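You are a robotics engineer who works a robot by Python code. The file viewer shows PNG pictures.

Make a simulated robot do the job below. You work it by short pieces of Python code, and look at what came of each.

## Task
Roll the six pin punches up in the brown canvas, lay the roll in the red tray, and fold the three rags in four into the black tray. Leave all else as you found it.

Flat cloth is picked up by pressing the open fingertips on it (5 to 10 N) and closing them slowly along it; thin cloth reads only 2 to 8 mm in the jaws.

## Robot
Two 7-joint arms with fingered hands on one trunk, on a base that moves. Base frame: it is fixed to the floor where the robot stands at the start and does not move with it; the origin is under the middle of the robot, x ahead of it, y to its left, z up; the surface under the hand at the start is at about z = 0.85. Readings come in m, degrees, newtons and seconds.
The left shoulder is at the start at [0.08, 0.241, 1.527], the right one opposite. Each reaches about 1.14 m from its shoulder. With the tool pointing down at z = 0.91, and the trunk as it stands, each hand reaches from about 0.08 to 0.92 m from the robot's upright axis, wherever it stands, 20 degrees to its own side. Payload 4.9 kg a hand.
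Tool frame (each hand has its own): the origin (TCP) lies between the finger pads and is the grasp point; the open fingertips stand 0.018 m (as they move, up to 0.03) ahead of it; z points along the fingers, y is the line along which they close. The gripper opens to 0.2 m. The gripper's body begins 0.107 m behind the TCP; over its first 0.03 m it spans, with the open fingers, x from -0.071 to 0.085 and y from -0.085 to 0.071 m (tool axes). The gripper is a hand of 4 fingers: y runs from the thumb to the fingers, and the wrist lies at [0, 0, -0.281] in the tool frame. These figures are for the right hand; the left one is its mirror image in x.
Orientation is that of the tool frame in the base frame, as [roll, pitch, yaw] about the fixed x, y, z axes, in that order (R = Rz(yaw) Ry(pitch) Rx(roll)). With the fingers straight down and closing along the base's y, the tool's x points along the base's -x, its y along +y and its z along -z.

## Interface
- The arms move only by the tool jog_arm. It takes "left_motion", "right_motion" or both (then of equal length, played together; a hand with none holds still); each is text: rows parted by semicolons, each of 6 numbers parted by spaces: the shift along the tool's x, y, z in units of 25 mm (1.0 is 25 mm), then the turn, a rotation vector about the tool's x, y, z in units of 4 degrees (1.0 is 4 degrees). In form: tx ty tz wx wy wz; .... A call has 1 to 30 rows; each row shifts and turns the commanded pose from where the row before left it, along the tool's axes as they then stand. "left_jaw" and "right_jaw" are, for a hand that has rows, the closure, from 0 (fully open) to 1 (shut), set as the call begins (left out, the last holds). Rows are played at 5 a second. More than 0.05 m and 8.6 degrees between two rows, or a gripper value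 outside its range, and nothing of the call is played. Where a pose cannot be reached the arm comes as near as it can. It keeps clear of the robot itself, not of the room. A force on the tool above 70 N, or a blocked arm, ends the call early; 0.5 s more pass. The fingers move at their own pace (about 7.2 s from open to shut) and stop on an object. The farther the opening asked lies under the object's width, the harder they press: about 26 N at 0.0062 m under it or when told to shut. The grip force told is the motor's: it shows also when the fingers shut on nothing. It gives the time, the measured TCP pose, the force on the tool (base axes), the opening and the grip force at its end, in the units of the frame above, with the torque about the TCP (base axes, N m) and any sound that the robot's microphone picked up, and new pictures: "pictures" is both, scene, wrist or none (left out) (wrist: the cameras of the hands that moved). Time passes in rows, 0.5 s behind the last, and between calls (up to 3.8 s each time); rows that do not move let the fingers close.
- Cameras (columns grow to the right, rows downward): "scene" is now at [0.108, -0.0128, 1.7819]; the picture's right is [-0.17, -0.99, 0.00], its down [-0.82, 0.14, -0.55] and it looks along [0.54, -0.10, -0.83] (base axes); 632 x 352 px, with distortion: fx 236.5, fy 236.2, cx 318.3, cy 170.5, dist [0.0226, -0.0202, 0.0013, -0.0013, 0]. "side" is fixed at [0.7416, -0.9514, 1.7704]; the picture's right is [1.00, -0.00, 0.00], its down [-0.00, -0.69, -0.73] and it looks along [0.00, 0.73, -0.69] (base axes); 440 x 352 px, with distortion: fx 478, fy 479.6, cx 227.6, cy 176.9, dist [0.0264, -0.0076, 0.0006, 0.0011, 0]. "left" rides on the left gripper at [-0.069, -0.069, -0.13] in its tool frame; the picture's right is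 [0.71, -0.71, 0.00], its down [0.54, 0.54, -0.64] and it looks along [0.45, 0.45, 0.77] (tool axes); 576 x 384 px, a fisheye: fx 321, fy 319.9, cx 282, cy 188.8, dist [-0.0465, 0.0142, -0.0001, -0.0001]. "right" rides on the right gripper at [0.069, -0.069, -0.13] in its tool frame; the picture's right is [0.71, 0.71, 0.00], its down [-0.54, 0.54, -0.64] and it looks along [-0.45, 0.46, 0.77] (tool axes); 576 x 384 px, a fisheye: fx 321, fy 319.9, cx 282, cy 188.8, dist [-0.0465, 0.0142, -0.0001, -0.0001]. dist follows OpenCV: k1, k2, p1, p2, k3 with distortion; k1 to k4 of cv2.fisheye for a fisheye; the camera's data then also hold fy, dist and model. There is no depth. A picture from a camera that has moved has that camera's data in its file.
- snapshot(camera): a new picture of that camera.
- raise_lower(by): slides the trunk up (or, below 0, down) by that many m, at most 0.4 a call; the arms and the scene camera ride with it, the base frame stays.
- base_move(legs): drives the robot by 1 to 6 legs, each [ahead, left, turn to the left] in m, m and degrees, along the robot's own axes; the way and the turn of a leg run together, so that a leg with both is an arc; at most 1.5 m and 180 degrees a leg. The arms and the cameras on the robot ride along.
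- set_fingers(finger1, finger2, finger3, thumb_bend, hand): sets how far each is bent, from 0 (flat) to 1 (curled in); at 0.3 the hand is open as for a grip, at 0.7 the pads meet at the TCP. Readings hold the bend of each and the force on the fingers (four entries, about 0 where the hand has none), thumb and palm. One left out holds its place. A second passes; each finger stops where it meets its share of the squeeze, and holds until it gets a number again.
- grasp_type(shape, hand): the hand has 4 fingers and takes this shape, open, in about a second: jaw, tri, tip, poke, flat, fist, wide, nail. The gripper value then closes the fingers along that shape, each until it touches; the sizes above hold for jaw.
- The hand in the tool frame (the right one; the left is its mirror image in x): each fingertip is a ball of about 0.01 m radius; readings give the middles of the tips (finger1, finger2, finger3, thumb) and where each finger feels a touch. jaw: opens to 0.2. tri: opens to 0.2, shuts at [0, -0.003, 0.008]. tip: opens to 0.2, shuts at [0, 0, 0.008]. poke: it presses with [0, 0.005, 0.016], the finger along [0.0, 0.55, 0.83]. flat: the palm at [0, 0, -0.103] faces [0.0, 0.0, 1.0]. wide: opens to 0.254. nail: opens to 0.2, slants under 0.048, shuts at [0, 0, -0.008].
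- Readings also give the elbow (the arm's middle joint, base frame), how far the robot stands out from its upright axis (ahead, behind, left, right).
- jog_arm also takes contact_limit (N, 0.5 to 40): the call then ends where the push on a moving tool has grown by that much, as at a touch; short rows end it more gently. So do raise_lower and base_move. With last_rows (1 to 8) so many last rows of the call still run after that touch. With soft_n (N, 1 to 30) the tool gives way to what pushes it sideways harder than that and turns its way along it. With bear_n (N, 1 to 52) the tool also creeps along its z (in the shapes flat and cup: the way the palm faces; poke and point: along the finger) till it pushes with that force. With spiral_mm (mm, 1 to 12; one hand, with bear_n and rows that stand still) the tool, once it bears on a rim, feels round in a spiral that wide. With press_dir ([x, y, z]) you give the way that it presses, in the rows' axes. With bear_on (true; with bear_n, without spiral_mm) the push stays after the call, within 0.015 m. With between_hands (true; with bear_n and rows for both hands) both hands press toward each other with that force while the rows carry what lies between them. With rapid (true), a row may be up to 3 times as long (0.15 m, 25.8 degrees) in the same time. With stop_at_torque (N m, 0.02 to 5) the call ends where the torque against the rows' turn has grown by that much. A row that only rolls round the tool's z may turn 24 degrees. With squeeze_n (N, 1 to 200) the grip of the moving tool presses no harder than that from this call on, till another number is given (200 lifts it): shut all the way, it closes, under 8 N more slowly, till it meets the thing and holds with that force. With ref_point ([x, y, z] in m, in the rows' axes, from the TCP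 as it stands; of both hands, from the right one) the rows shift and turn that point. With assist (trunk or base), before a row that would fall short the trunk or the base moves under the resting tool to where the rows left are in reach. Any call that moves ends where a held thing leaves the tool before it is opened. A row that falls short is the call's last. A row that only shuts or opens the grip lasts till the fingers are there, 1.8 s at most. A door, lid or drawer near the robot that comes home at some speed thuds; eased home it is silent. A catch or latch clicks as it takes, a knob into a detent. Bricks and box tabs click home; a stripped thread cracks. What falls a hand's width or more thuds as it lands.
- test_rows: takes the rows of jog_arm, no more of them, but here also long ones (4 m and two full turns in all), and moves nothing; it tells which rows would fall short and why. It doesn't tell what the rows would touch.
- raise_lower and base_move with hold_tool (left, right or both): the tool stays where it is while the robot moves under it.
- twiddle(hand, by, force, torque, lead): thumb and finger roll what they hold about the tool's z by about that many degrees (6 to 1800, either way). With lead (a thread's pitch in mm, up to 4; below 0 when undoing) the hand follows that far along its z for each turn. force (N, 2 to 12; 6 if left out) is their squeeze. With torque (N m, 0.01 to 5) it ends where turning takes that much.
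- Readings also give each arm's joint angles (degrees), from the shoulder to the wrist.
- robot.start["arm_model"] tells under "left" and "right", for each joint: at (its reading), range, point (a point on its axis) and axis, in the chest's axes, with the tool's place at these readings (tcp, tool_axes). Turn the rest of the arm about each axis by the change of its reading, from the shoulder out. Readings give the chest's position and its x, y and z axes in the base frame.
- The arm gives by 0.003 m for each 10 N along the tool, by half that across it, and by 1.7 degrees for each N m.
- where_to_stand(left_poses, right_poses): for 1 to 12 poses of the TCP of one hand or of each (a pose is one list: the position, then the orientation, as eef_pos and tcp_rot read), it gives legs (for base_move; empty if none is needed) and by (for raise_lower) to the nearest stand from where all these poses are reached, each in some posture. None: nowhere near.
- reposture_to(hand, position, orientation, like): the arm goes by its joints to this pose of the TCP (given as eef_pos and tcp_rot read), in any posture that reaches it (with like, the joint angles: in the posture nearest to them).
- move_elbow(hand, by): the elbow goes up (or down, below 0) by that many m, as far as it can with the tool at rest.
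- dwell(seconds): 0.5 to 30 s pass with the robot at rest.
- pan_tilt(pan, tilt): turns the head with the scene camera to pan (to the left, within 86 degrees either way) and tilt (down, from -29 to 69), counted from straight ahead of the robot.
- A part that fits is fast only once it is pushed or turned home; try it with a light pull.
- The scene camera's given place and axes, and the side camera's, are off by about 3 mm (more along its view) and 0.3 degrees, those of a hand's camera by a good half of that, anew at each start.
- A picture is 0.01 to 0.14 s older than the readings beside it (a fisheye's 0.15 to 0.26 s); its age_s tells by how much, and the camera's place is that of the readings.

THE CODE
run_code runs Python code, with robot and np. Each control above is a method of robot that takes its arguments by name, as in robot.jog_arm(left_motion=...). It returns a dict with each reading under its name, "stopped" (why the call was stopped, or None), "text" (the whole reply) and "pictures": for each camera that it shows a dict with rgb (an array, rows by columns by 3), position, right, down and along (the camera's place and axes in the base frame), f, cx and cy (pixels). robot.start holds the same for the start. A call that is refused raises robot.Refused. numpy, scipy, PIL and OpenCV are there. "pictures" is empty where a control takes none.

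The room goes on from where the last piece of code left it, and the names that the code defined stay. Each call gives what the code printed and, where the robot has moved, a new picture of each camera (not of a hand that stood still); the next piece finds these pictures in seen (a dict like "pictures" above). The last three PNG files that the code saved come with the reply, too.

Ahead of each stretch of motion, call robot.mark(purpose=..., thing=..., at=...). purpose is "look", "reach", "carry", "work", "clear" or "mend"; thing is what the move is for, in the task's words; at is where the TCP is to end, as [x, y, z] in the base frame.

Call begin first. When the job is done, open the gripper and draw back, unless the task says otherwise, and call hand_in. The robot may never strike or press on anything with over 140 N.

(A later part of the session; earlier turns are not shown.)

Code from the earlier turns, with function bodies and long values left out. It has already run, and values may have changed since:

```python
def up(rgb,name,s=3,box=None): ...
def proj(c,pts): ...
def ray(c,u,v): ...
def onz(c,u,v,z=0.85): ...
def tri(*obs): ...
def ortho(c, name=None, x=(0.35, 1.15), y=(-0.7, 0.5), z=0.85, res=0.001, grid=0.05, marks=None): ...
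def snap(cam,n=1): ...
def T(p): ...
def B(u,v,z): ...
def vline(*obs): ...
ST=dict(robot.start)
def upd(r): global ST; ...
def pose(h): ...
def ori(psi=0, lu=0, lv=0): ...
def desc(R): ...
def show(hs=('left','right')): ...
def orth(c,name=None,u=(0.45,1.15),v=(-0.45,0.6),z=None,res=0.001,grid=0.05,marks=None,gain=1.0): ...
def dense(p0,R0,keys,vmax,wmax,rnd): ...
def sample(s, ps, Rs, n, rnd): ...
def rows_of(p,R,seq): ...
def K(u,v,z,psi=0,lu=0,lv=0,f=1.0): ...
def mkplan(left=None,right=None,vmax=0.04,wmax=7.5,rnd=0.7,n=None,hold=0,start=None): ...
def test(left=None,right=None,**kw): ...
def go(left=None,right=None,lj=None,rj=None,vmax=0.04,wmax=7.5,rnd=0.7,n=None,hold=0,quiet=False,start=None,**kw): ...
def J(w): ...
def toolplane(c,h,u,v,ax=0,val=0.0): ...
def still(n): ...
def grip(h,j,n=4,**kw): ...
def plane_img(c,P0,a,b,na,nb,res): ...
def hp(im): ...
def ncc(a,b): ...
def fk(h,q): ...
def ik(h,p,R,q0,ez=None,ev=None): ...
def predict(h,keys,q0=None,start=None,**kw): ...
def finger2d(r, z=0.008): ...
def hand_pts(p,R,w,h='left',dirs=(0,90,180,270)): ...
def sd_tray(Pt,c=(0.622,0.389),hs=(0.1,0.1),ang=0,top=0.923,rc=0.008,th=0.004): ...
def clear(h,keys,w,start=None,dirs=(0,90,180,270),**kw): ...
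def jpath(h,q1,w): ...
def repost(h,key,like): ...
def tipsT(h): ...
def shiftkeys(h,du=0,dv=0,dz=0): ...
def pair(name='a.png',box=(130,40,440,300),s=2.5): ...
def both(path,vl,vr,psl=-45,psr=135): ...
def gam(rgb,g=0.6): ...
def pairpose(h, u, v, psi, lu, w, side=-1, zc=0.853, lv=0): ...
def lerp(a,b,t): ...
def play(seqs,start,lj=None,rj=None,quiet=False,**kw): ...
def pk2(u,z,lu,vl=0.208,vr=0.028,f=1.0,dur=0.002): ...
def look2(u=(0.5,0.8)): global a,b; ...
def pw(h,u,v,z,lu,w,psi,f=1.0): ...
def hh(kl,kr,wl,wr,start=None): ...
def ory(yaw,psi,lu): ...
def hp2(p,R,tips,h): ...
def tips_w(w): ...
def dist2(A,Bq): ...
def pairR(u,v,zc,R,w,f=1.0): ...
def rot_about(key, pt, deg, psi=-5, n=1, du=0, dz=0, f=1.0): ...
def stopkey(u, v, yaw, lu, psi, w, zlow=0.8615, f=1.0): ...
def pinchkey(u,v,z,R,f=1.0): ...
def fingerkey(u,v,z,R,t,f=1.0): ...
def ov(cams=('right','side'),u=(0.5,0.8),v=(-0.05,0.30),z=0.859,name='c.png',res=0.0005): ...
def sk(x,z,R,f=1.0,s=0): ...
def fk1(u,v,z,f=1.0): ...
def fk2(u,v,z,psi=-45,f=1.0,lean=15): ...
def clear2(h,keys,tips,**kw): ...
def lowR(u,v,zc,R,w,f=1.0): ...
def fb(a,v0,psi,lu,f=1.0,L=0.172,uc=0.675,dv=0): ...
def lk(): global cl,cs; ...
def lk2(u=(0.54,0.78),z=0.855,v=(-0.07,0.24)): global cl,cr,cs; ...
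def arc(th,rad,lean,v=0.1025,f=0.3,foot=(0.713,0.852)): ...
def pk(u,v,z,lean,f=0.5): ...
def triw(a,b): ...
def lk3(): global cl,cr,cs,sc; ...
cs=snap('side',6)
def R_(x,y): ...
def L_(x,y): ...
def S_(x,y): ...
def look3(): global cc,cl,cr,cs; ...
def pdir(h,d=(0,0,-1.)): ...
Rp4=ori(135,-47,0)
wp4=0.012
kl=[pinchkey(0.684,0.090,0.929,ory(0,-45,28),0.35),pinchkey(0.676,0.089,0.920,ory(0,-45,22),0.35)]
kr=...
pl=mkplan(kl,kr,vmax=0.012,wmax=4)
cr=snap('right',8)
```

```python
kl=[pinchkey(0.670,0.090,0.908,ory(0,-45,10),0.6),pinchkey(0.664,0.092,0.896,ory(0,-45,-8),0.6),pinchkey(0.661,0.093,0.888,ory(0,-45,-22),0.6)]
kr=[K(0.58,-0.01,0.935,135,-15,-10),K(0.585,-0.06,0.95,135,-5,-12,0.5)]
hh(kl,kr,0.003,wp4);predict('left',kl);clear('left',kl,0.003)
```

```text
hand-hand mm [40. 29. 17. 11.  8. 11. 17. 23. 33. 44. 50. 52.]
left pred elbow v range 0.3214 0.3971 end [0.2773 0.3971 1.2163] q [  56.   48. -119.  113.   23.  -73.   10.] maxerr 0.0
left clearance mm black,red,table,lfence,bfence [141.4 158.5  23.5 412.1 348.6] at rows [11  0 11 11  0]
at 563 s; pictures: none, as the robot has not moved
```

```python
kr=[K(0.58,-0.03,0.935,135,-18,-14),K(0.585,-0.06,0.95,135,-5,-14,0.25)]
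hh(kl,kr,0.003,wp4)
r=go(left=kl,right=kr,vmax=0.02,wmax=6)
lk2(u=(0.54,0.78),z=0.866)
cc=snap('scene',6);up(cc['rgb'],'b.png',12,box=(232,160,322,235))
```

```text
hand-hand mm [37. 24. 31. 37. 37. 38. 39. 40. 45. 51. 53. 53.]
t 567.5 stopped None
left uvz [0.6584 0.0927 0.8957] psi,lu,lv [-44.8 -22.2  -0.1] F [-0.4, -1.2, 0.4] w 0.0 grip 25.8 ff [0.0, 0.1, 0.0, 0.0, 0.1, 0.0] 
    elbow [0.2735 0.3963 1.215 ] q [56.8, 48.1, -119.0, 113.6, 22.3, -73.0, 10.2]
right uvz [ 0.5848 -0.0604  0.9508] psi,lu,lv [134.7  -5.  -13.8] F [1.1, 1.2, 1.2] w 0.0116 grip 0.0 ff [0.0, 0.0, 0.0, 0.1, 0.0, 0.0] 
    elbow [ 0.6837 -0.5069  1.339 ] q [43.7, 68.0, -126.5, 127.0, 38.6, -67.1, -18.2]
    err left [ 0.0004 -0.0003  0.0003] 0.28 rows 15
    err right [-0.0002 -0.0004  0.0008] 0.29 rows 15
    ["left joints allow a turn about the tool's z of: [240.0, -200.0]", "right joints allow a turn about the tool's z of: [250.0, -190.0]", 'stops so far: 1']
at 567 s; pictures: scene, right, left, side, a.png, c.png, b.png
```

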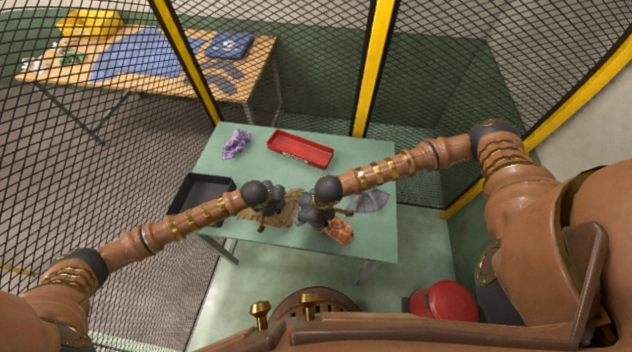

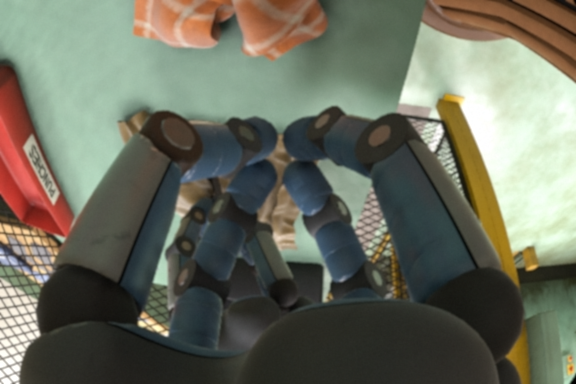

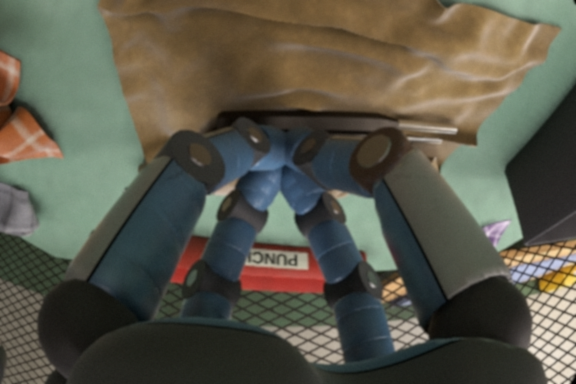

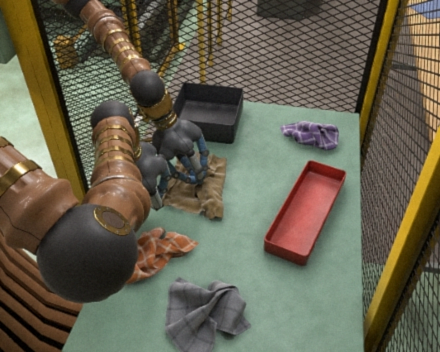

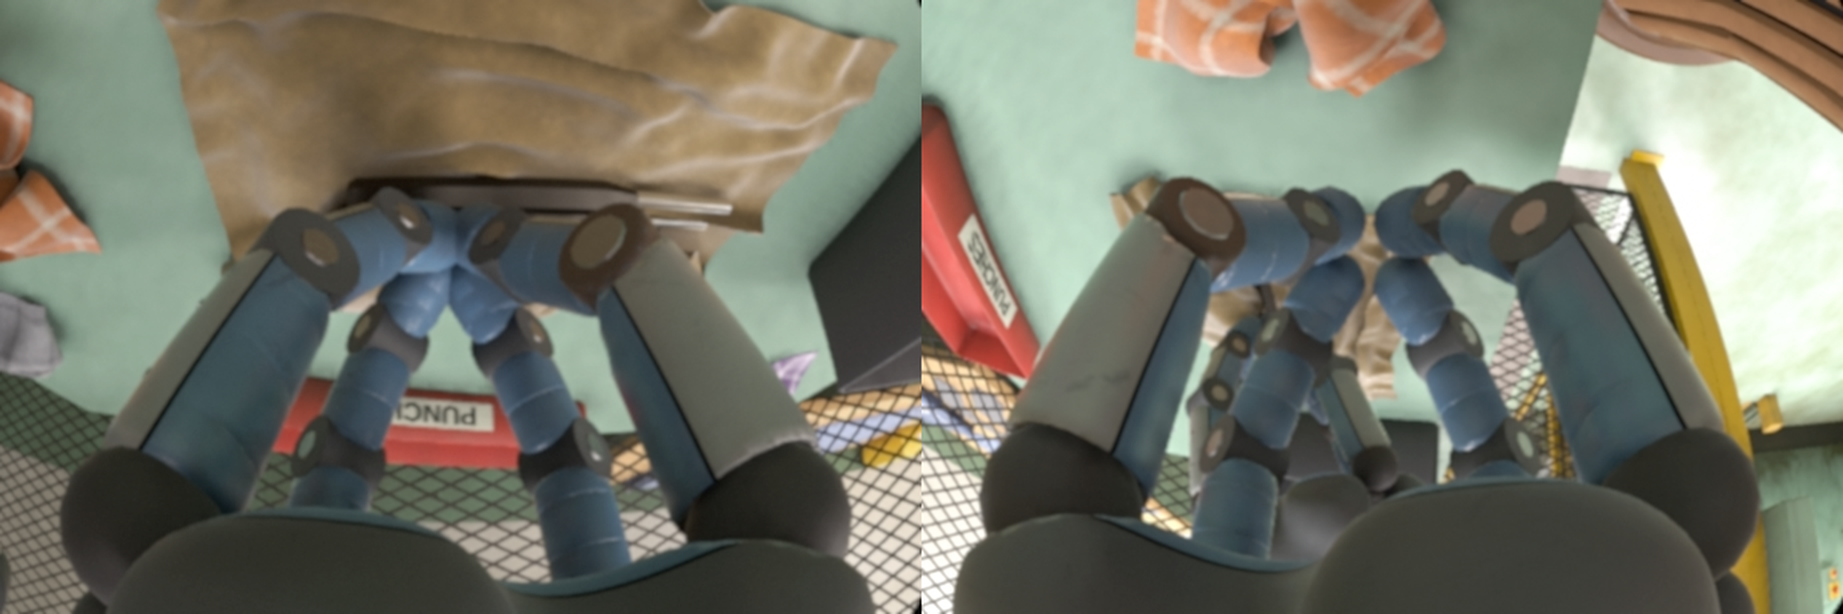

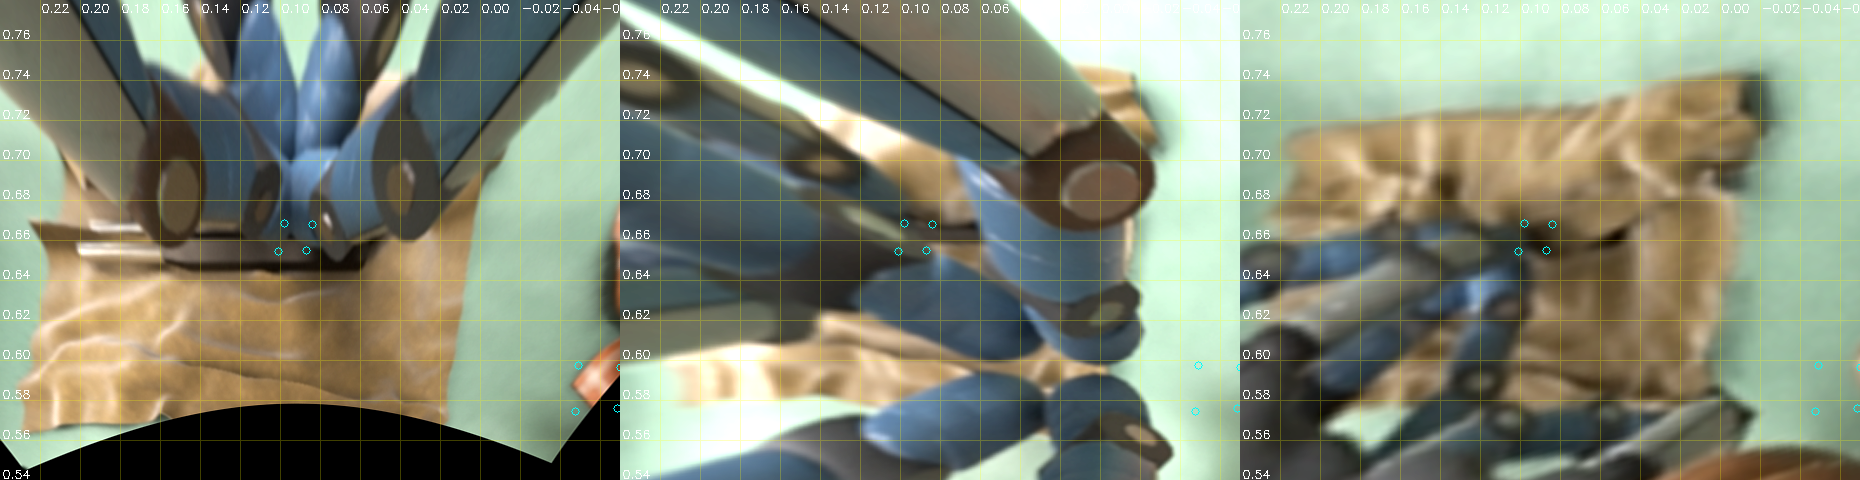

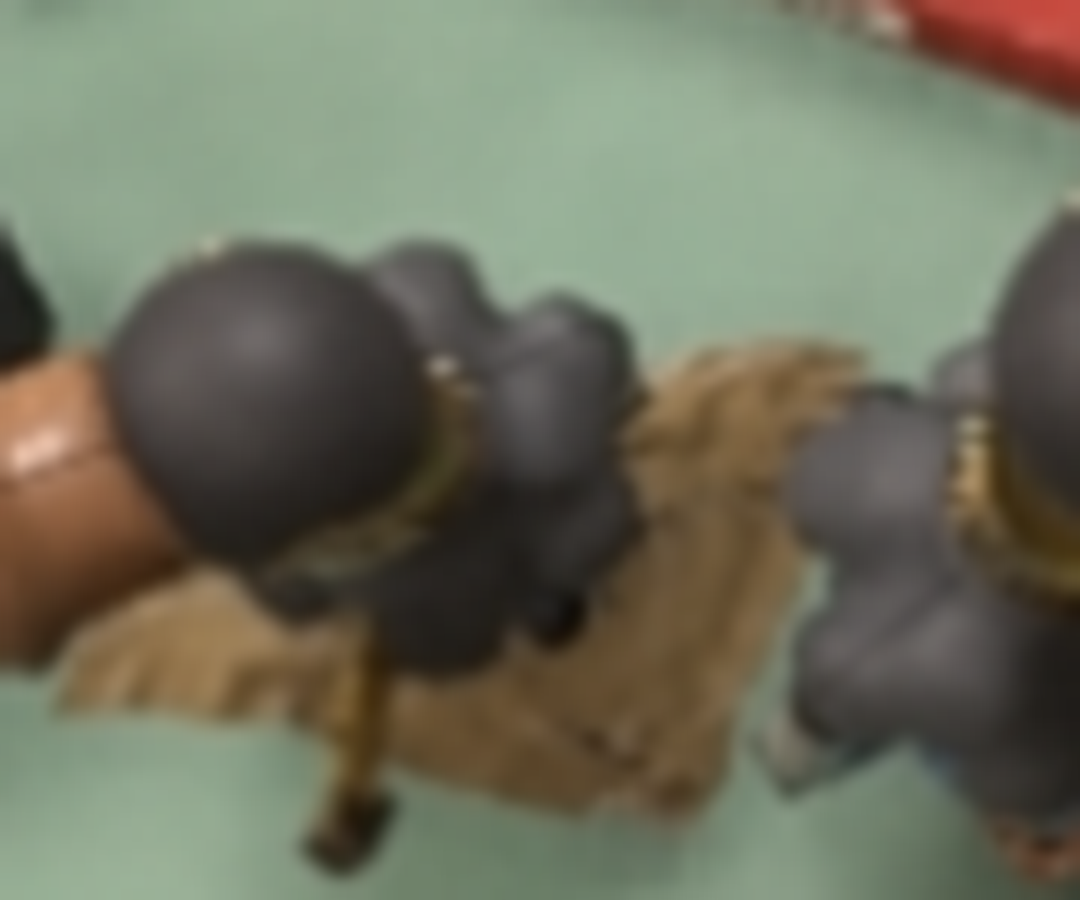

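```python
kl=[pinchkey(0.658,0.093,0.889,ory(0,-45,-24),0.12),pinchkey(0.648,0.094,0.900,ory(0,-45,-24),0.6),K(0.63,0.12,0.94,-45,-14,2),K(0.61,0.16,0.965,-45,-4,4)]
robot.mark(purpose='clear',thing='brown canvas',at=[float(x) for x in kl[-1][0]])
clear('left',kl,0.04);predict('left',kl)
r=go(left=kl,lj=J(0.04),vmax=0.016,wmax=5)
lk2(u=(0.54,0.78),z=0.866)
up(gam(cs['rgb'],0.8),'b.png',9,box=(140,140,260,235))
```

```text
left clearance mm black,red,table,lfence,bfence [ 89.9 193.9  18.8 336.  428.9] at rows [7 0 0 7 0]
left pred elbow v range 0.3952 0.447 end [0.2747 0.447  1.2744] q [  59.   57. -109.  116.   52.  -84.   -0.] maxerr 0.0
t 570.7 stopped None
left uvz [0.6096 0.1608 0.9648] psi,lu,lv [-45.1  -4.1   4.2] F [-0.2, -2.5, -0.8] w 0.0403 grip 0.0 ff [0.0, 0.0, 0.0, 0.1, 0.0, 0.1] 
    elbow [0.2727 0.451  1.278 ] q [59.5, 57.7, -110.0, 116.8, 52.5, -83.0, 0.4]
    err left [-0.0004  0.0008 -0.0002] 0.28 rows 13
    ["left joints allow a turn about the tool's z of: [200.0, -220.0]", 'stops so far: 1']
at 571 s; pictures: scene, left, side, a.png, c.png, b.png
```

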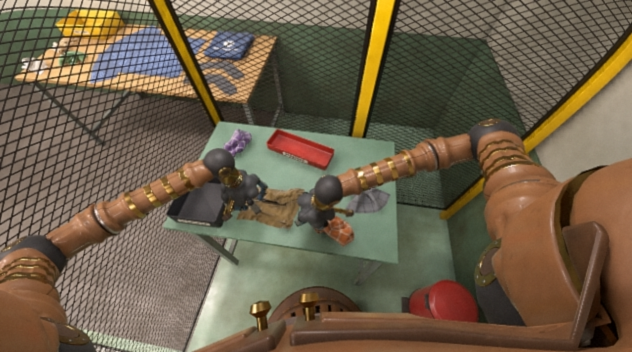

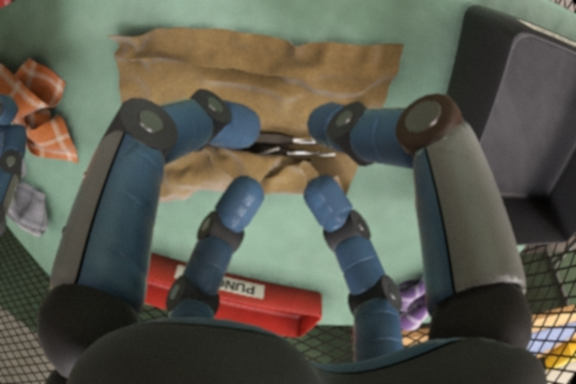

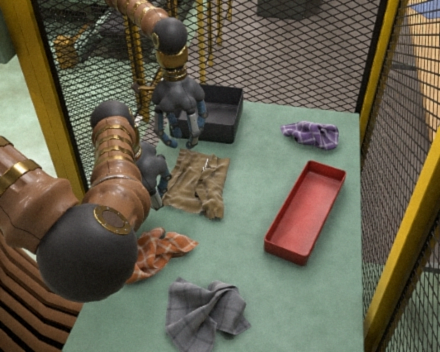

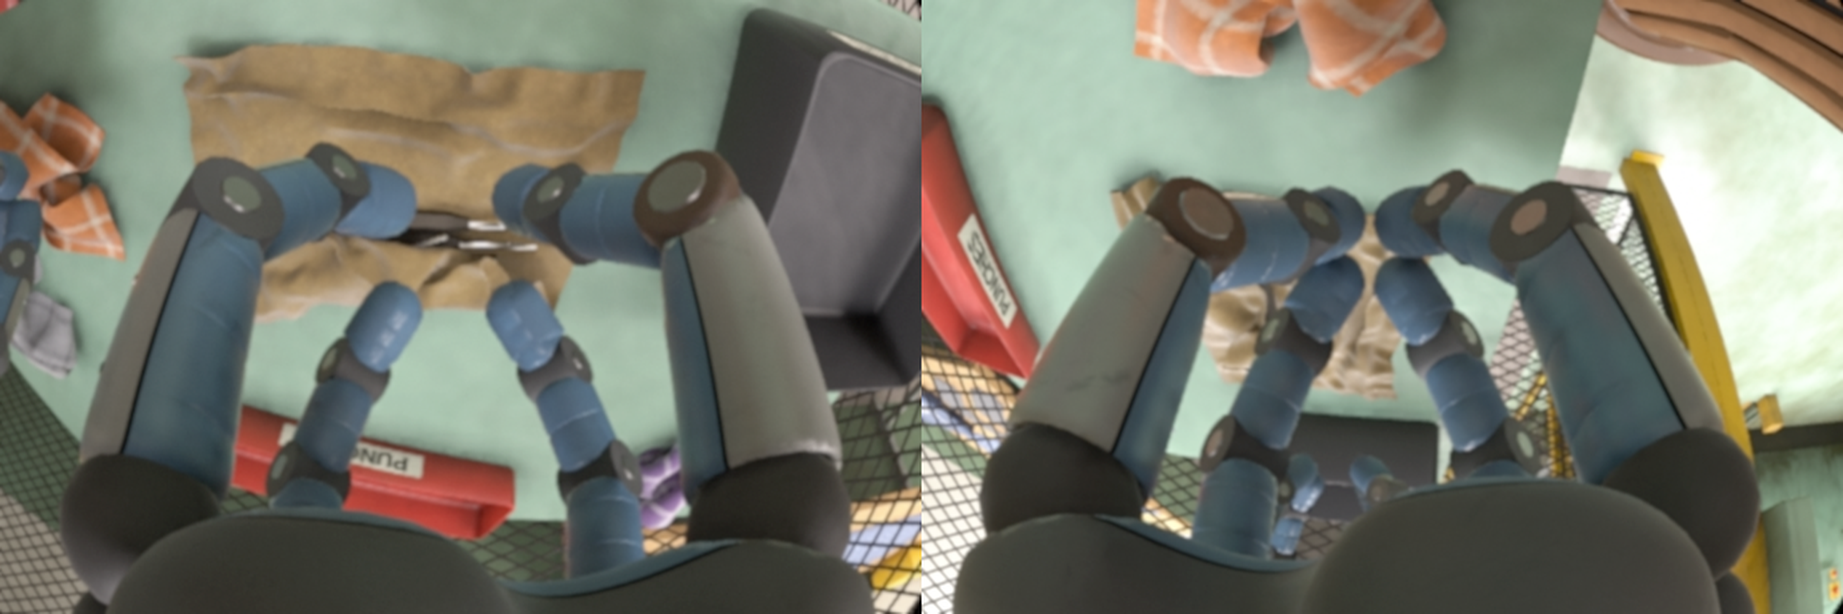

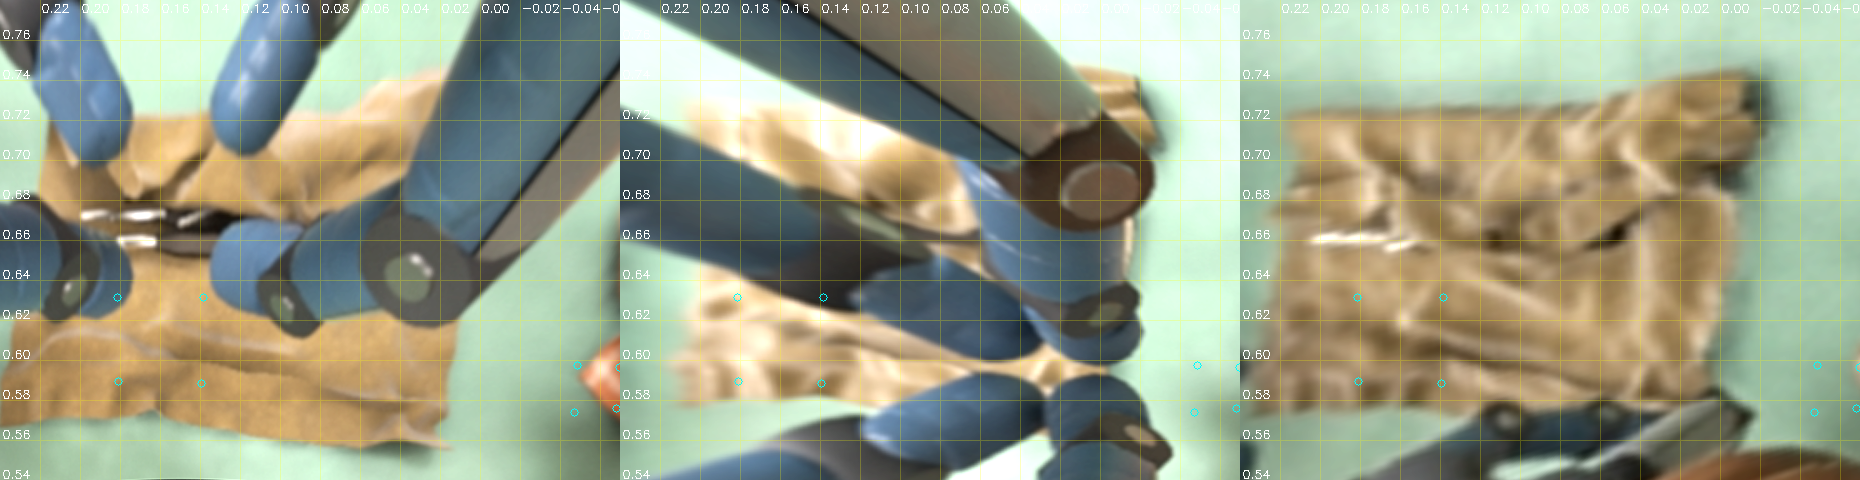

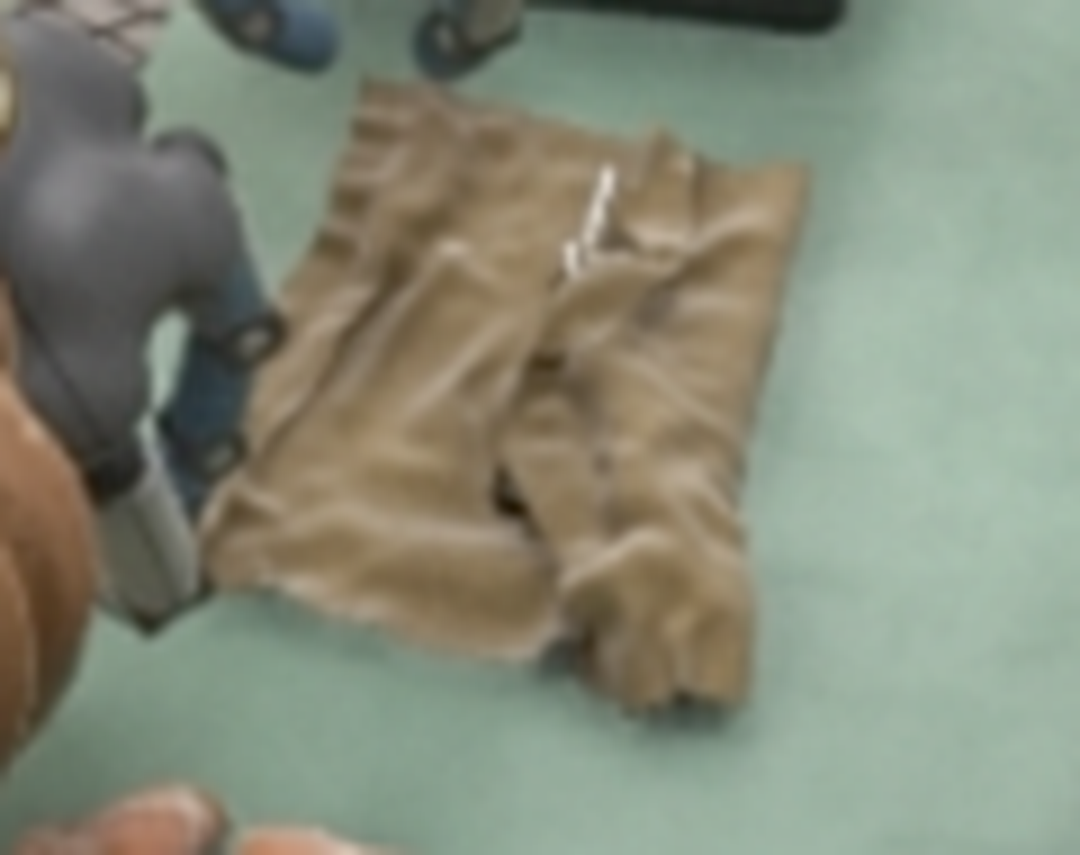

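```python
print({k:v for k,v in ST.items() if 'bend' in k or 'finger' in k})
robot.mark(purpose='reach',thing='brown canvas',at=[float(x) for x in B(0.573,0.05,0.868)])
r=upd(robot.set_fingers(hand='right',finger1=1.0,finger3=1.0,finger2=0.61,thumb_bend=0.61))
print(r['text'])
cr=snap('right',3);up(cr['rgb'],'a.png',2)
```

```text
{'left_finger_force': 0.0, 'left_bend': [0.62, 0.62, 0.62, 0.62], 'left_finger forces': [0.0, 0.0, 0.0, 0.1, 0.0, 0.1], 'left_fingertips': [[-0.0301, -0.0006, 0.0082], [0.0, 0.0304, 0.0087], [0.0299, -0.0001, 0.0088], [0.0002, -0.0296, 0.0084]], 'right_finger_force': 0.0, 'right_bend': [0.68, 0.68, 0.68, 0.68], 'right_finger forces': [0.0, 0.0, 0.0, 0.0, 0.0, 0.1], 'right_fingertips': [[0.0141, -0.0005, 0.0085], [-0.0001, 0.0159, 0.0078], [-0.0159, -0.0014, 0.0078], [0.0002, -0.0161, 0.0075]]}
t: 571.6
left_eef_pos: [0.6285, 0.0491, 0.9646]
left_tcp_rot: [174.1, 0.1, 34.6]
left_wrist_force: [0.0, -2.5, -0.9]
left_mean force: [-0.18, -2.44, -0.81]
left_torque: [0.47, -0.22, 0.08]
left_gripper_width: 0.0403
left_finger_force: 0.1
left_shape: jaw
left_bend: [0.62, 0.62, 0.62, 0.62]
left_finger forces: [0.0, 0.0, 0.0, 0.0, 0.0, 0.1]
left_fingertips: [[-0.0301, -0.0006, 0.0082], [0.0, 0.0304, 0.0087], [0.0299, -0.0001, 0.0088], [0.0002, -0.0296, 0.0084]]
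left_joint angles: [59.5, 57.7, -110.0, 116.8, 52.5, -83.0, 0.4]
left_elbow: [0.349, 0.395, 1.278]
right_eef_pos: [0.5646, -0.1637, 0.9508]
right_tcp_rot: [173.6, 13.3, -146.3]
right_wrist_force: [0.4, 2.1, 1.0]
right_mean force: [0.44, 2.14, 1.06]
right_torque: [-0.28, 0.14, 0.09]
right_gripper_width: 0.0188
right_finger_force: 0.0
right_shape: fingers
right_bend: [0.72, 0.62, 0.72, 0.61]
right_finger forces: [0.0, 0.0, 0.1, 0.0, 0.1, 0.0]
right_fingertips: [[0.0066, 0.0004, 0.0028], [-0.0001, 0.0302, 0.0076], [-0.007, 0.0006, 0.0034], [0.0005, -0.0321, 0.0083]]
right_joint angles: [43.7, 68.0, -126.5, 127.0, 38.6, -67.1, -18.2]
right_elbow: [0.582, -0.621, 1.339]
trunk travel left (down, up): [-0.547, 0.293]
robot x, y, heading: [0.122, -0.1845, 7.9]
stands out: [0.61, 0.3, 0.62, 0.58]
chest position: [0.1286, -0.1802, 1.529]
chest axes: [[0.9909, 0.1347, -0.0038], [-0.1347, 0.9909, -0.0003], [0.0038, 0.0008, 1.0]]
head pan, tilt: [-9.9, 56.3]
stops so far: 1
at 572 s; pictures: scene, right, side, a.png
```

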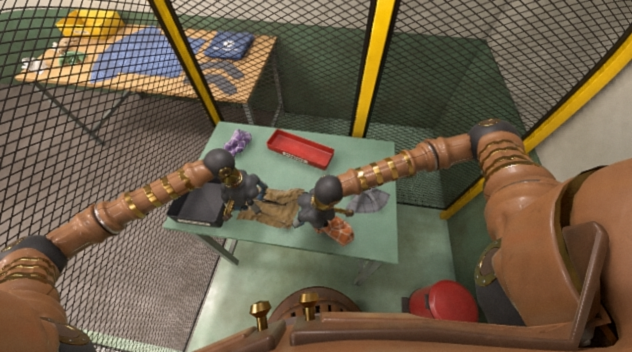

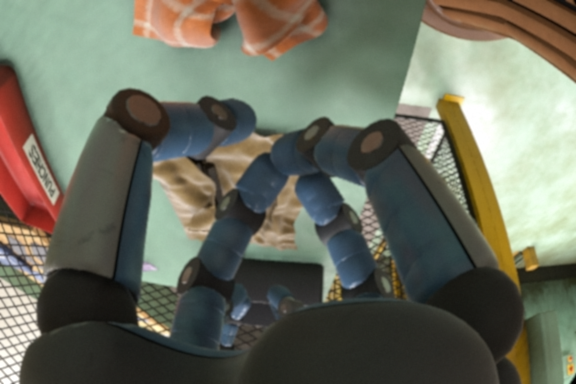

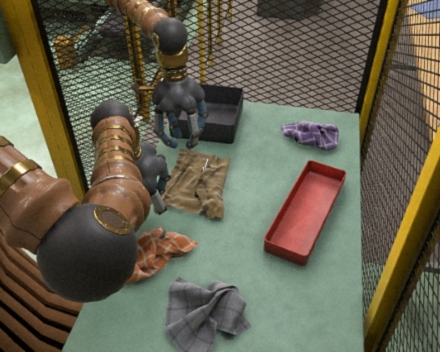

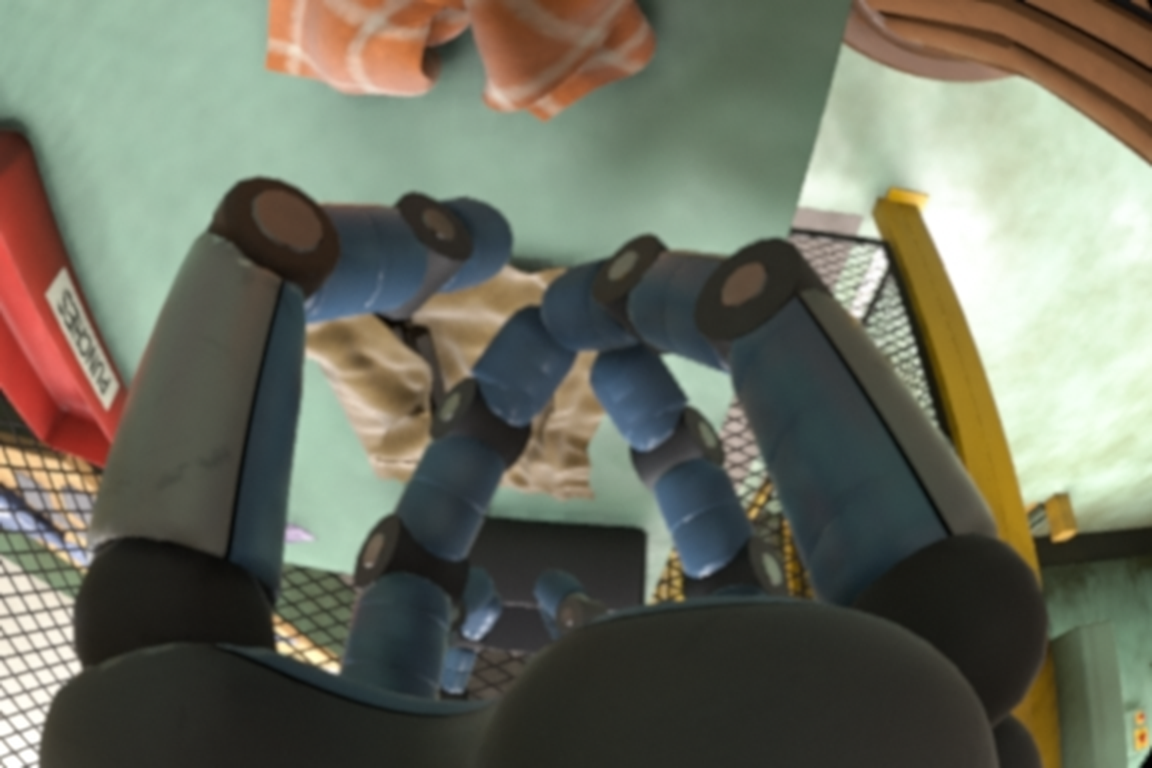

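```python
kr=[K(0.578,-0.01,0.94,110,0,-6),K(0.573,0.045,0.905,90,0,0)]
kl=[K(0.595,0.195,0.965,-70,0,6),K(0.585,0.215,0.955,-88,0,8)]
hh(kl,kr,0.04,0.04);clear('left',kl,0.04);predict('left',kl);predict('right',kr)
for psi in (-90,-70):
    predict('left',kl+[K(0.585,0.198,0.868,psi,0,0)]);clear('left',kl+[K(0.585,0.198,0.868,psi,0,0)],0.04)
```

```text
hand-hand mm [113. 108. 104. 100.  82.  64.  46.  33.  27.]
left clearance mm black,red,table,lfence,bfence [ 27.  269.3  81.4 243.3 457.2] at rows [7 0 7 7 3]
left pred elbow v range 0.453 0.4903 end [0.2609 0.4903 1.3391] q [  62.   67. -115.  113.   65.  -73.  -48.] maxerr 0.0
right pred elbow v range -0.4996 -0.358 end [ 0.6511 -0.358   1.2463] q [  24.   52. -107.  104.   49.  -85.   15.] maxerr 0.0
left pred elbow v range 0.4532 0.4855 end [0.2978 0.4563 1.3003] q [  55.   62. -121.  106.   53.  -72.  -43.] maxerr 0.0
left clearance mm black,red,table,lfence,bfence [  5.7 264.6  -1.5 252.2 457.3] at rows [8 9 9 6 3]
left pred elbow v range 0.4475 0.4865 end [0.2793 0.4475 1.2769] q [  58.   58. -119.  106.   50.  -76.  -26.] maxerr 0.0
left clearance mm black,red,table,lfence,bfence [  9.4 269.2  -1.5 254.1 457.2] at rows [ 9  0 10  6  3]
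at 572 s; pictures: none, as the robot has not moved
```

```python
r=upd(robot.set_fingers(hand='left',finger1=1.0,finger3=1.0,finger2=0.61,thumb_bend=0.61))
r=upd(robot.move_elbow(hand='left',by=-0.09));show()
for h in ('left','right'): print(ST[h+'_bend'],ST[h+'_fingertips'])
kl=[K(0.595,0.19,0.962,-70,0,3),K(0.585,0.21,0.95,-88,0,4)]
predict('left',kl);predict('left',kl+[K(0.585,0.198,0.868,-90,0,0)])
```

```text
t 574.1 stopped None
left uvz [0.6096 0.1607 0.965 ] psi,lu,lv [-45.1  -4.1   4.4] F [0.6, -0.5, -0.1] w 0.0201 grip 0.2 ff [0.0, 0.0, 0.1, 0.0, 0.0, 0.0] 
    elbow [0.2303 0.3884 1.196 ] q [65.2, 43.0, -102.8, 116.7, 43.9, -95.2, -10.7]
right uvz [ 0.5846 -0.0599  0.9508] psi,lu,lv [134.7  -5.  -13.8] F [-0.2, 1.2, 0.0] w 0.0188 grip 0.2 ff [0.1, 0.0, 0.0, 0.1, 0.0, 0.1] 
    elbow [ 0.6835 -0.5059  1.339 ] q [43.6, 68.0, -126.5, 126.9, 38.6, -67.1, -18.2]
[0.74, 0.61, 0.74, 0.61] [[-0.0073, 0.001, -0.0025], [0.0003, 0.032, 0.0086], [0.0074, -0.0003, -0.0029], [0.0003, -0.0312, 0.008]]
[0.72, 0.61, 0.72, 0.61] [[0.0066, 0.0004, 0.0028], [0.0006, 0.032, 0.008], [-0.007, 0.0006, 0.0034], [0.0005, -0.0321, 0.0083]]
left pred elbow v range 0.3922 0.4486 end [0.234  0.4486 1.2619] q [  65.   55. -109.  113.   54.  -87.  -52.] maxerr 0.0
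left pred elbow v range 0.3924 0.4438 end [0.2486 0.4243 1.237 ] q [  62.   51. -115.  106.   46.  -82.  -52.] maxerr 0.0
at 574 s; pictures: scene, left, side
```

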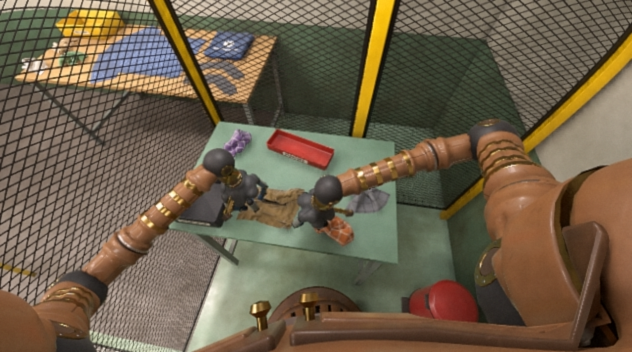

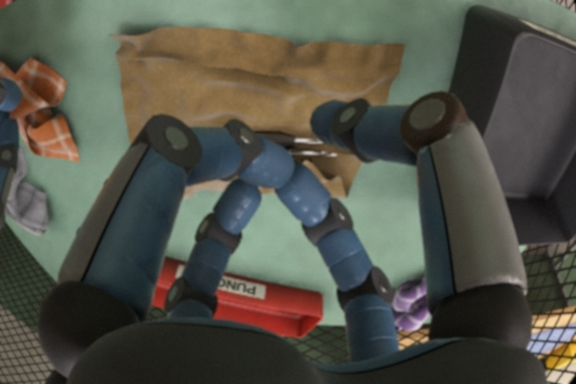

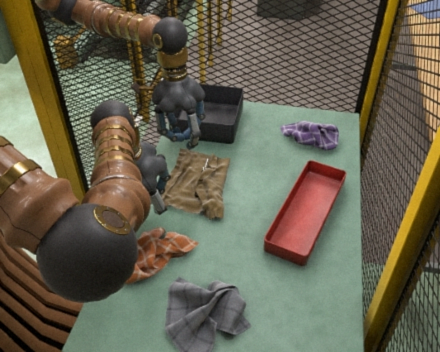

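```python
kr=[K(0.578,-0.05,0.945,90,0,0)]
kl=[K(0.59,0.195,0.965,-90,0,0)]
predict('left',kl);predict('right',kr)
r=go(left=kl,right=kr,wmax=6)
r=upd(robot.grasp_type(shape='tip',hand='right'))
print(ST['right_bend'],ST['right_fingertips'],ST['right_gripper_width'])
r=upd(robot.grasp_type(shape='tip',hand='left'));show()
print(ST['left_bend'],ST['left_fingertips']);print(tipsT('left'),tipsT('right'))
lk2(u=(0.54,0.78),z=0.854,v=(-0.03,0.28))
```

```text
left pred elbow v range 0.3921 0.4473 end [0.2614 0.4473 1.2699] q [  61.   56. -108.  115.   52.  -90.  -48.] maxerr 0.0
right pred elbow v range -0.5028 -0.4566 end [ 0.6513 -0.4566  1.2642] q [  39.   56. -114.  118.   49.  -88.   15.] maxerr 0.0
t 577.1 stopped None
left uvz [0.5903 0.1949 0.9648] psi,lu,lv [-90.1   0.   -0. ] F [0.1, -1.0, 0.3] w 0.0201 grip 0.1 ff [0.0, 0.0, 0.0, 0.1, 0.0, 0.1] 
    elbow [0.26   0.4487 1.271 ] q [61.4, 56.4, -108.9, 116.5, 51.8, -90.3, -47.4]
right uvz [ 0.5779 -0.0492  0.9448] psi,lu,lv [90.2 -0.1 -0.1] F [-0.5, 0.1, -0.4] w 0.0188 grip 0.1 ff [0.1, 0.0, 0.1, 0.1, 0.0, 0.0] 
    elbow [ 0.6484 -0.4584  1.259 ] q [39.9, 54.9, -113.7, 118.9, 48.2, -89.3, 14.6]
    err left [ 0.0003 -0.0001 -0.0002] 0.1 rows 10
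    err right [-0.0001  0.0008 -0.0002] 0.25 rows 10
    ["left joints allow a turn about the tool's z of: [150.0, -250.0]", "right joints allow a turn about the tool's z of: [200.0, -220.0]", 'stops so far: 1']
[0.11, 0.3, 0.0, 0.32] [[0.1357, -0.0002, -0.005], [-0.0006, 0.1092, 0.0087], [-0.1387, 0.0004, -0.0066], [-0.0002, -0.1088, 0.0087]] 0.1907
t 579.0 stopped None
left uvz [0.5902 0.1949 0.9648] psi,lu,lv [-90.1   0.   -0. ] F [0.0, -1.0, 0.2] w 0.1907 grip 0.2 ff [0.1, 0.0, 0.0, 0.0, 0.1, 0.0] 
    elbow [0.26   0.4487 1.271 ] q [61.4, 56.3, -108.9, 116.5, 51.8, -90.3, -47.3]
right uvz [ 0.5779 -0.0492  0.9448] psi,lu,lv [90.2 -0.1 -0.1] F [-0.5, 0.3, -0.6] w 0.1993 grip 0.1 ff [0.0, 0.1, 0.1, 0.0, 0.1, 0.1] 
    elbow [ 0.6484 -0.4584  1.259 ] q [39.9, 54.9, -113.7, 118.9, 48.2, -89.3, 14.6]
[0.11, 0.3, 0.11, 0.32] [[-0.1362, 0.0007, -0.0045], [0.0007, 0.1088, 0.0092], [0.1359, 0.0006, -0.0052], [-0.0001, -0.1094, 0.009]]
[array([0.454 , 0.1944, 0.9693]), array([0.5907, 0.0861, 0.9556]), array([0.7261, 0.194 , 0.97  ]), array([0.5903, 0.3043, 0.9558])] [array([ 0.4345, -0.05  ,  0.9554]), array([0.5779, 0.0601, 0.9371]), array([ 0.724 , -0.0488,  0.9586]), array([ 0.5775, -0.1575,  0.9362])]
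at 579 s; pictures: scene, right, left, side, a.png, c.png
```

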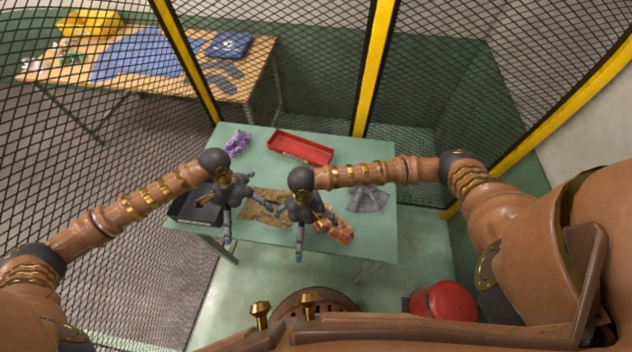

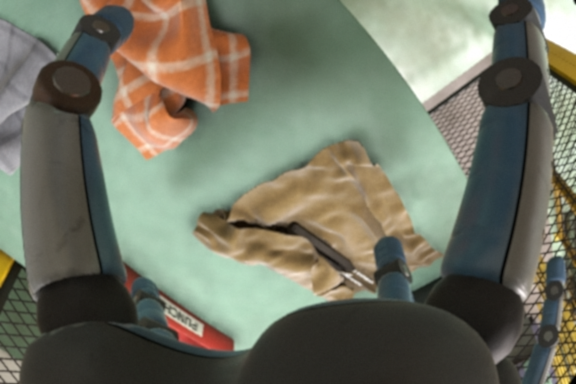

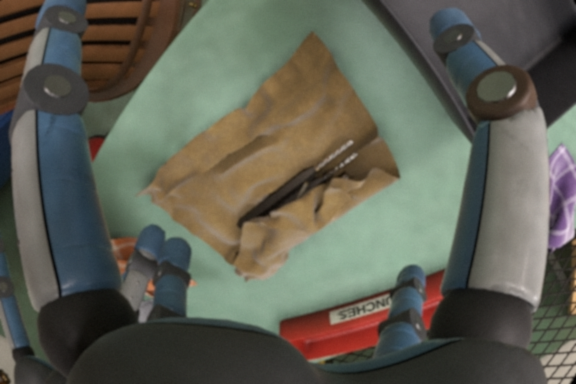

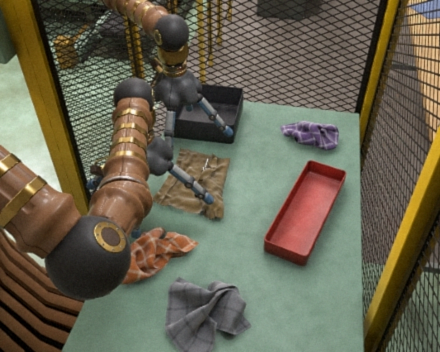

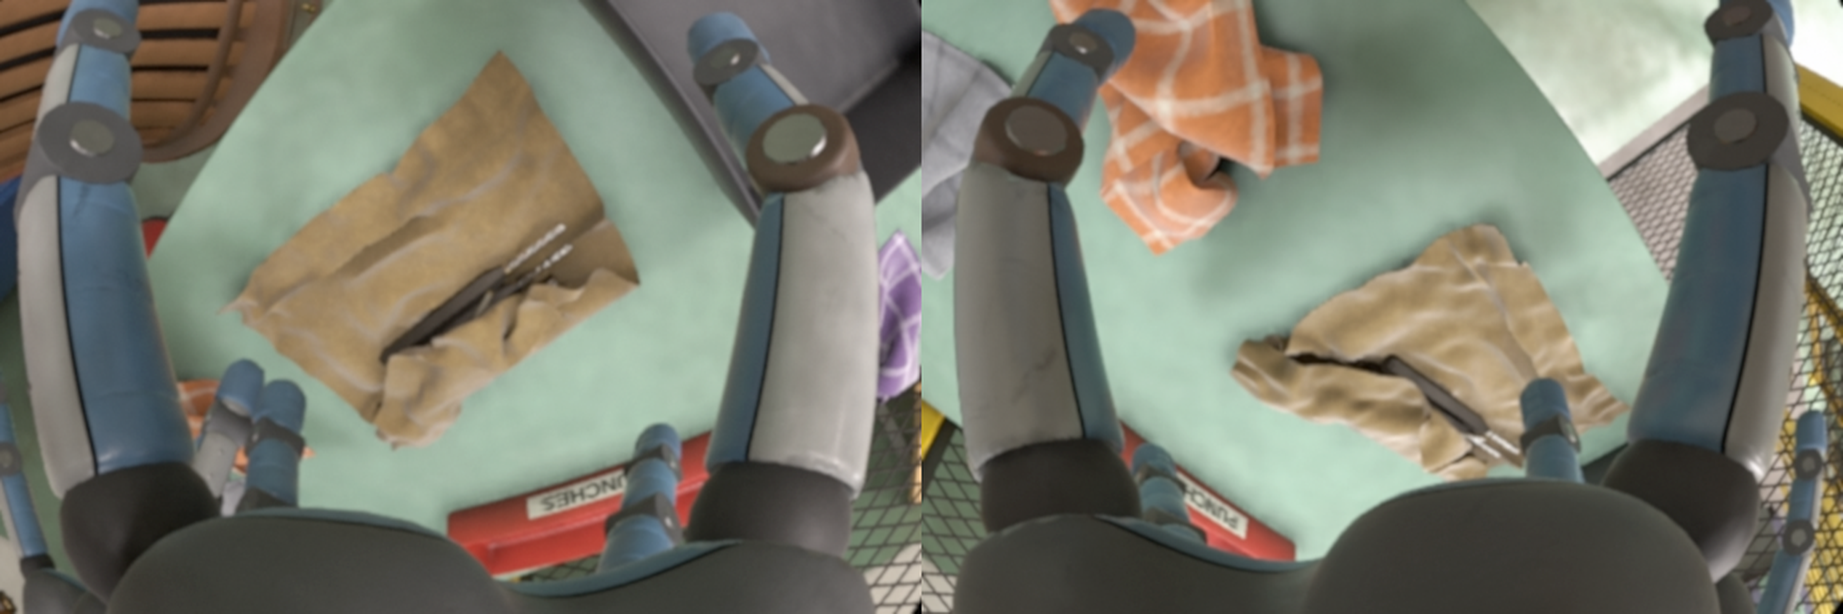

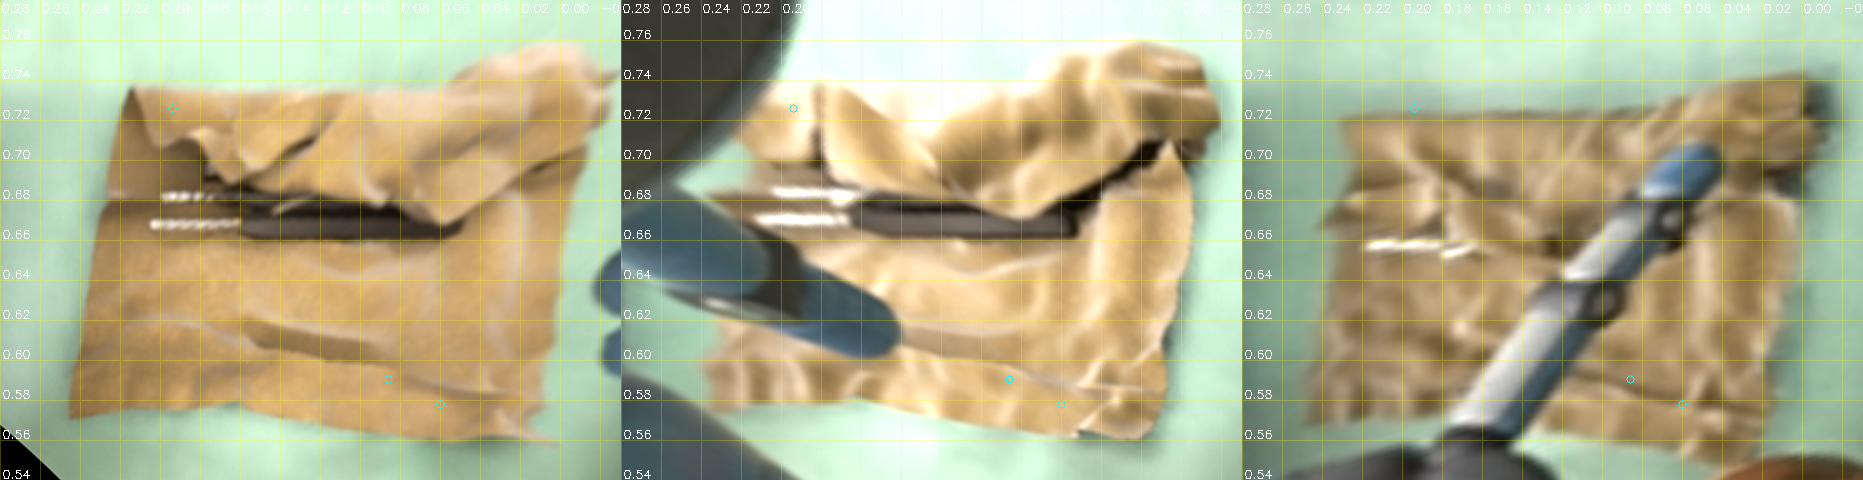

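```python
show(['left','right'])
```

```text
t 579.0 stopped None
left uvz [0.5902 0.1949 0.9648] psi,lu,lv [-90.1   0.   -0. ] F [0.0, -1.0, 0.2] w 0.1907 grip 0.2 ff [0.1, 0.0, 0.0, 0.0, 0.1, 0.0] 
    elbow [0.26   0.4487 1.271 ] q [61.4, 56.3, -108.9, 116.5, 51.8, -90.3, -47.3]
right uvz [ 0.5779 -0.0492  0.9448] psi,lu,lv [90.2 -0.1 -0.1] F [-0.5, 0.3, -0.6] w 0.1993 grip 0.1 ff [0.0, 0.1, 0.1, 0.0, 0.1, 0.1] 
    elbow [ 0.6484 -0.4584  1.259 ] q [39.9, 54.9, -113.7, 118.9, 48.2, -89.3, 14.6]
at 579 s; pictures: none, as the robot has not moved
```

```python
lk3()
print(ST['left_fingertips'],ST['right_fingertips'])
print(tipsT('left'),tipsT('right'))
print([k for k in ST])
```

```text
[[-0.1362, 0.0007, -0.0045], [0.0007, 0.1088, 0.0092], [0.1359, 0.0006, -0.0052], [-0.0001, -0.1094, 0.009]] [[0.1434, -0.0003, -0.0109], [-0.0004, 0.1092, 0.0079], [-0.1461, -0.0001, -0.0135], [0.0008, -0.1084, 0.0084]]
[array([0.454 , 0.1944, 0.9693]), array([0.5907, 0.0861, 0.9556]), array([0.7261, 0.194 , 0.97  ]), array([0.5903, 0.3043, 0.9558])] [array([ 0.4345, -0.05  ,  0.9554]), array([0.5779, 0.0601, 0.9371]), array([ 0.724 , -0.0488,  0.9586]), array([ 0.5775, -0.1575,  0.9362])]
['stopped', 'text', 't', 'left_eef_pos', 'left_tcp_rot', 'left_wrist_force', 'left_torque', 'left_gripper_width', 'left_finger_force', 'left_shape', 'left_bend', 'left_finger forces', 'left_fingertips', 'left_joint angles', 'left_elbow', 'right_eef_pos', 'right_tcp_rot', 'right_wrist_force', 'right_torque', 'right_gripper_width', 'right_finger_force', 'right_shape', 'right_bend', 'right_finger forces', 'right_fingertips', 'right_joint angles', 'right_elbow', 'trunk travel left (down, up)', 'robot x, y, heading', 'stands out', 'chest position', 'chest axes', 'head pan, tilt', 'pictures', 'arm_model',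 "right joints allow a turn about the tool's z of", 'right_touch', 'stopped in row 8 (right hand)', 'left_mean force', 'right_mean force', "left joints allow a turn about the tool's z of", 'left_touch', 'the left forearm leant on something, up to 44 N', 'stops so far', 'stopped in row 14 (left hand)', 'stopped in row 3 (left hand)', 'stopped in row 7 (left hand)', 'stopped in row 1 (left hand)', 'stopped in row 5 (left hand)']
at 579 s; pictures: a.png, b.png, c.png
```

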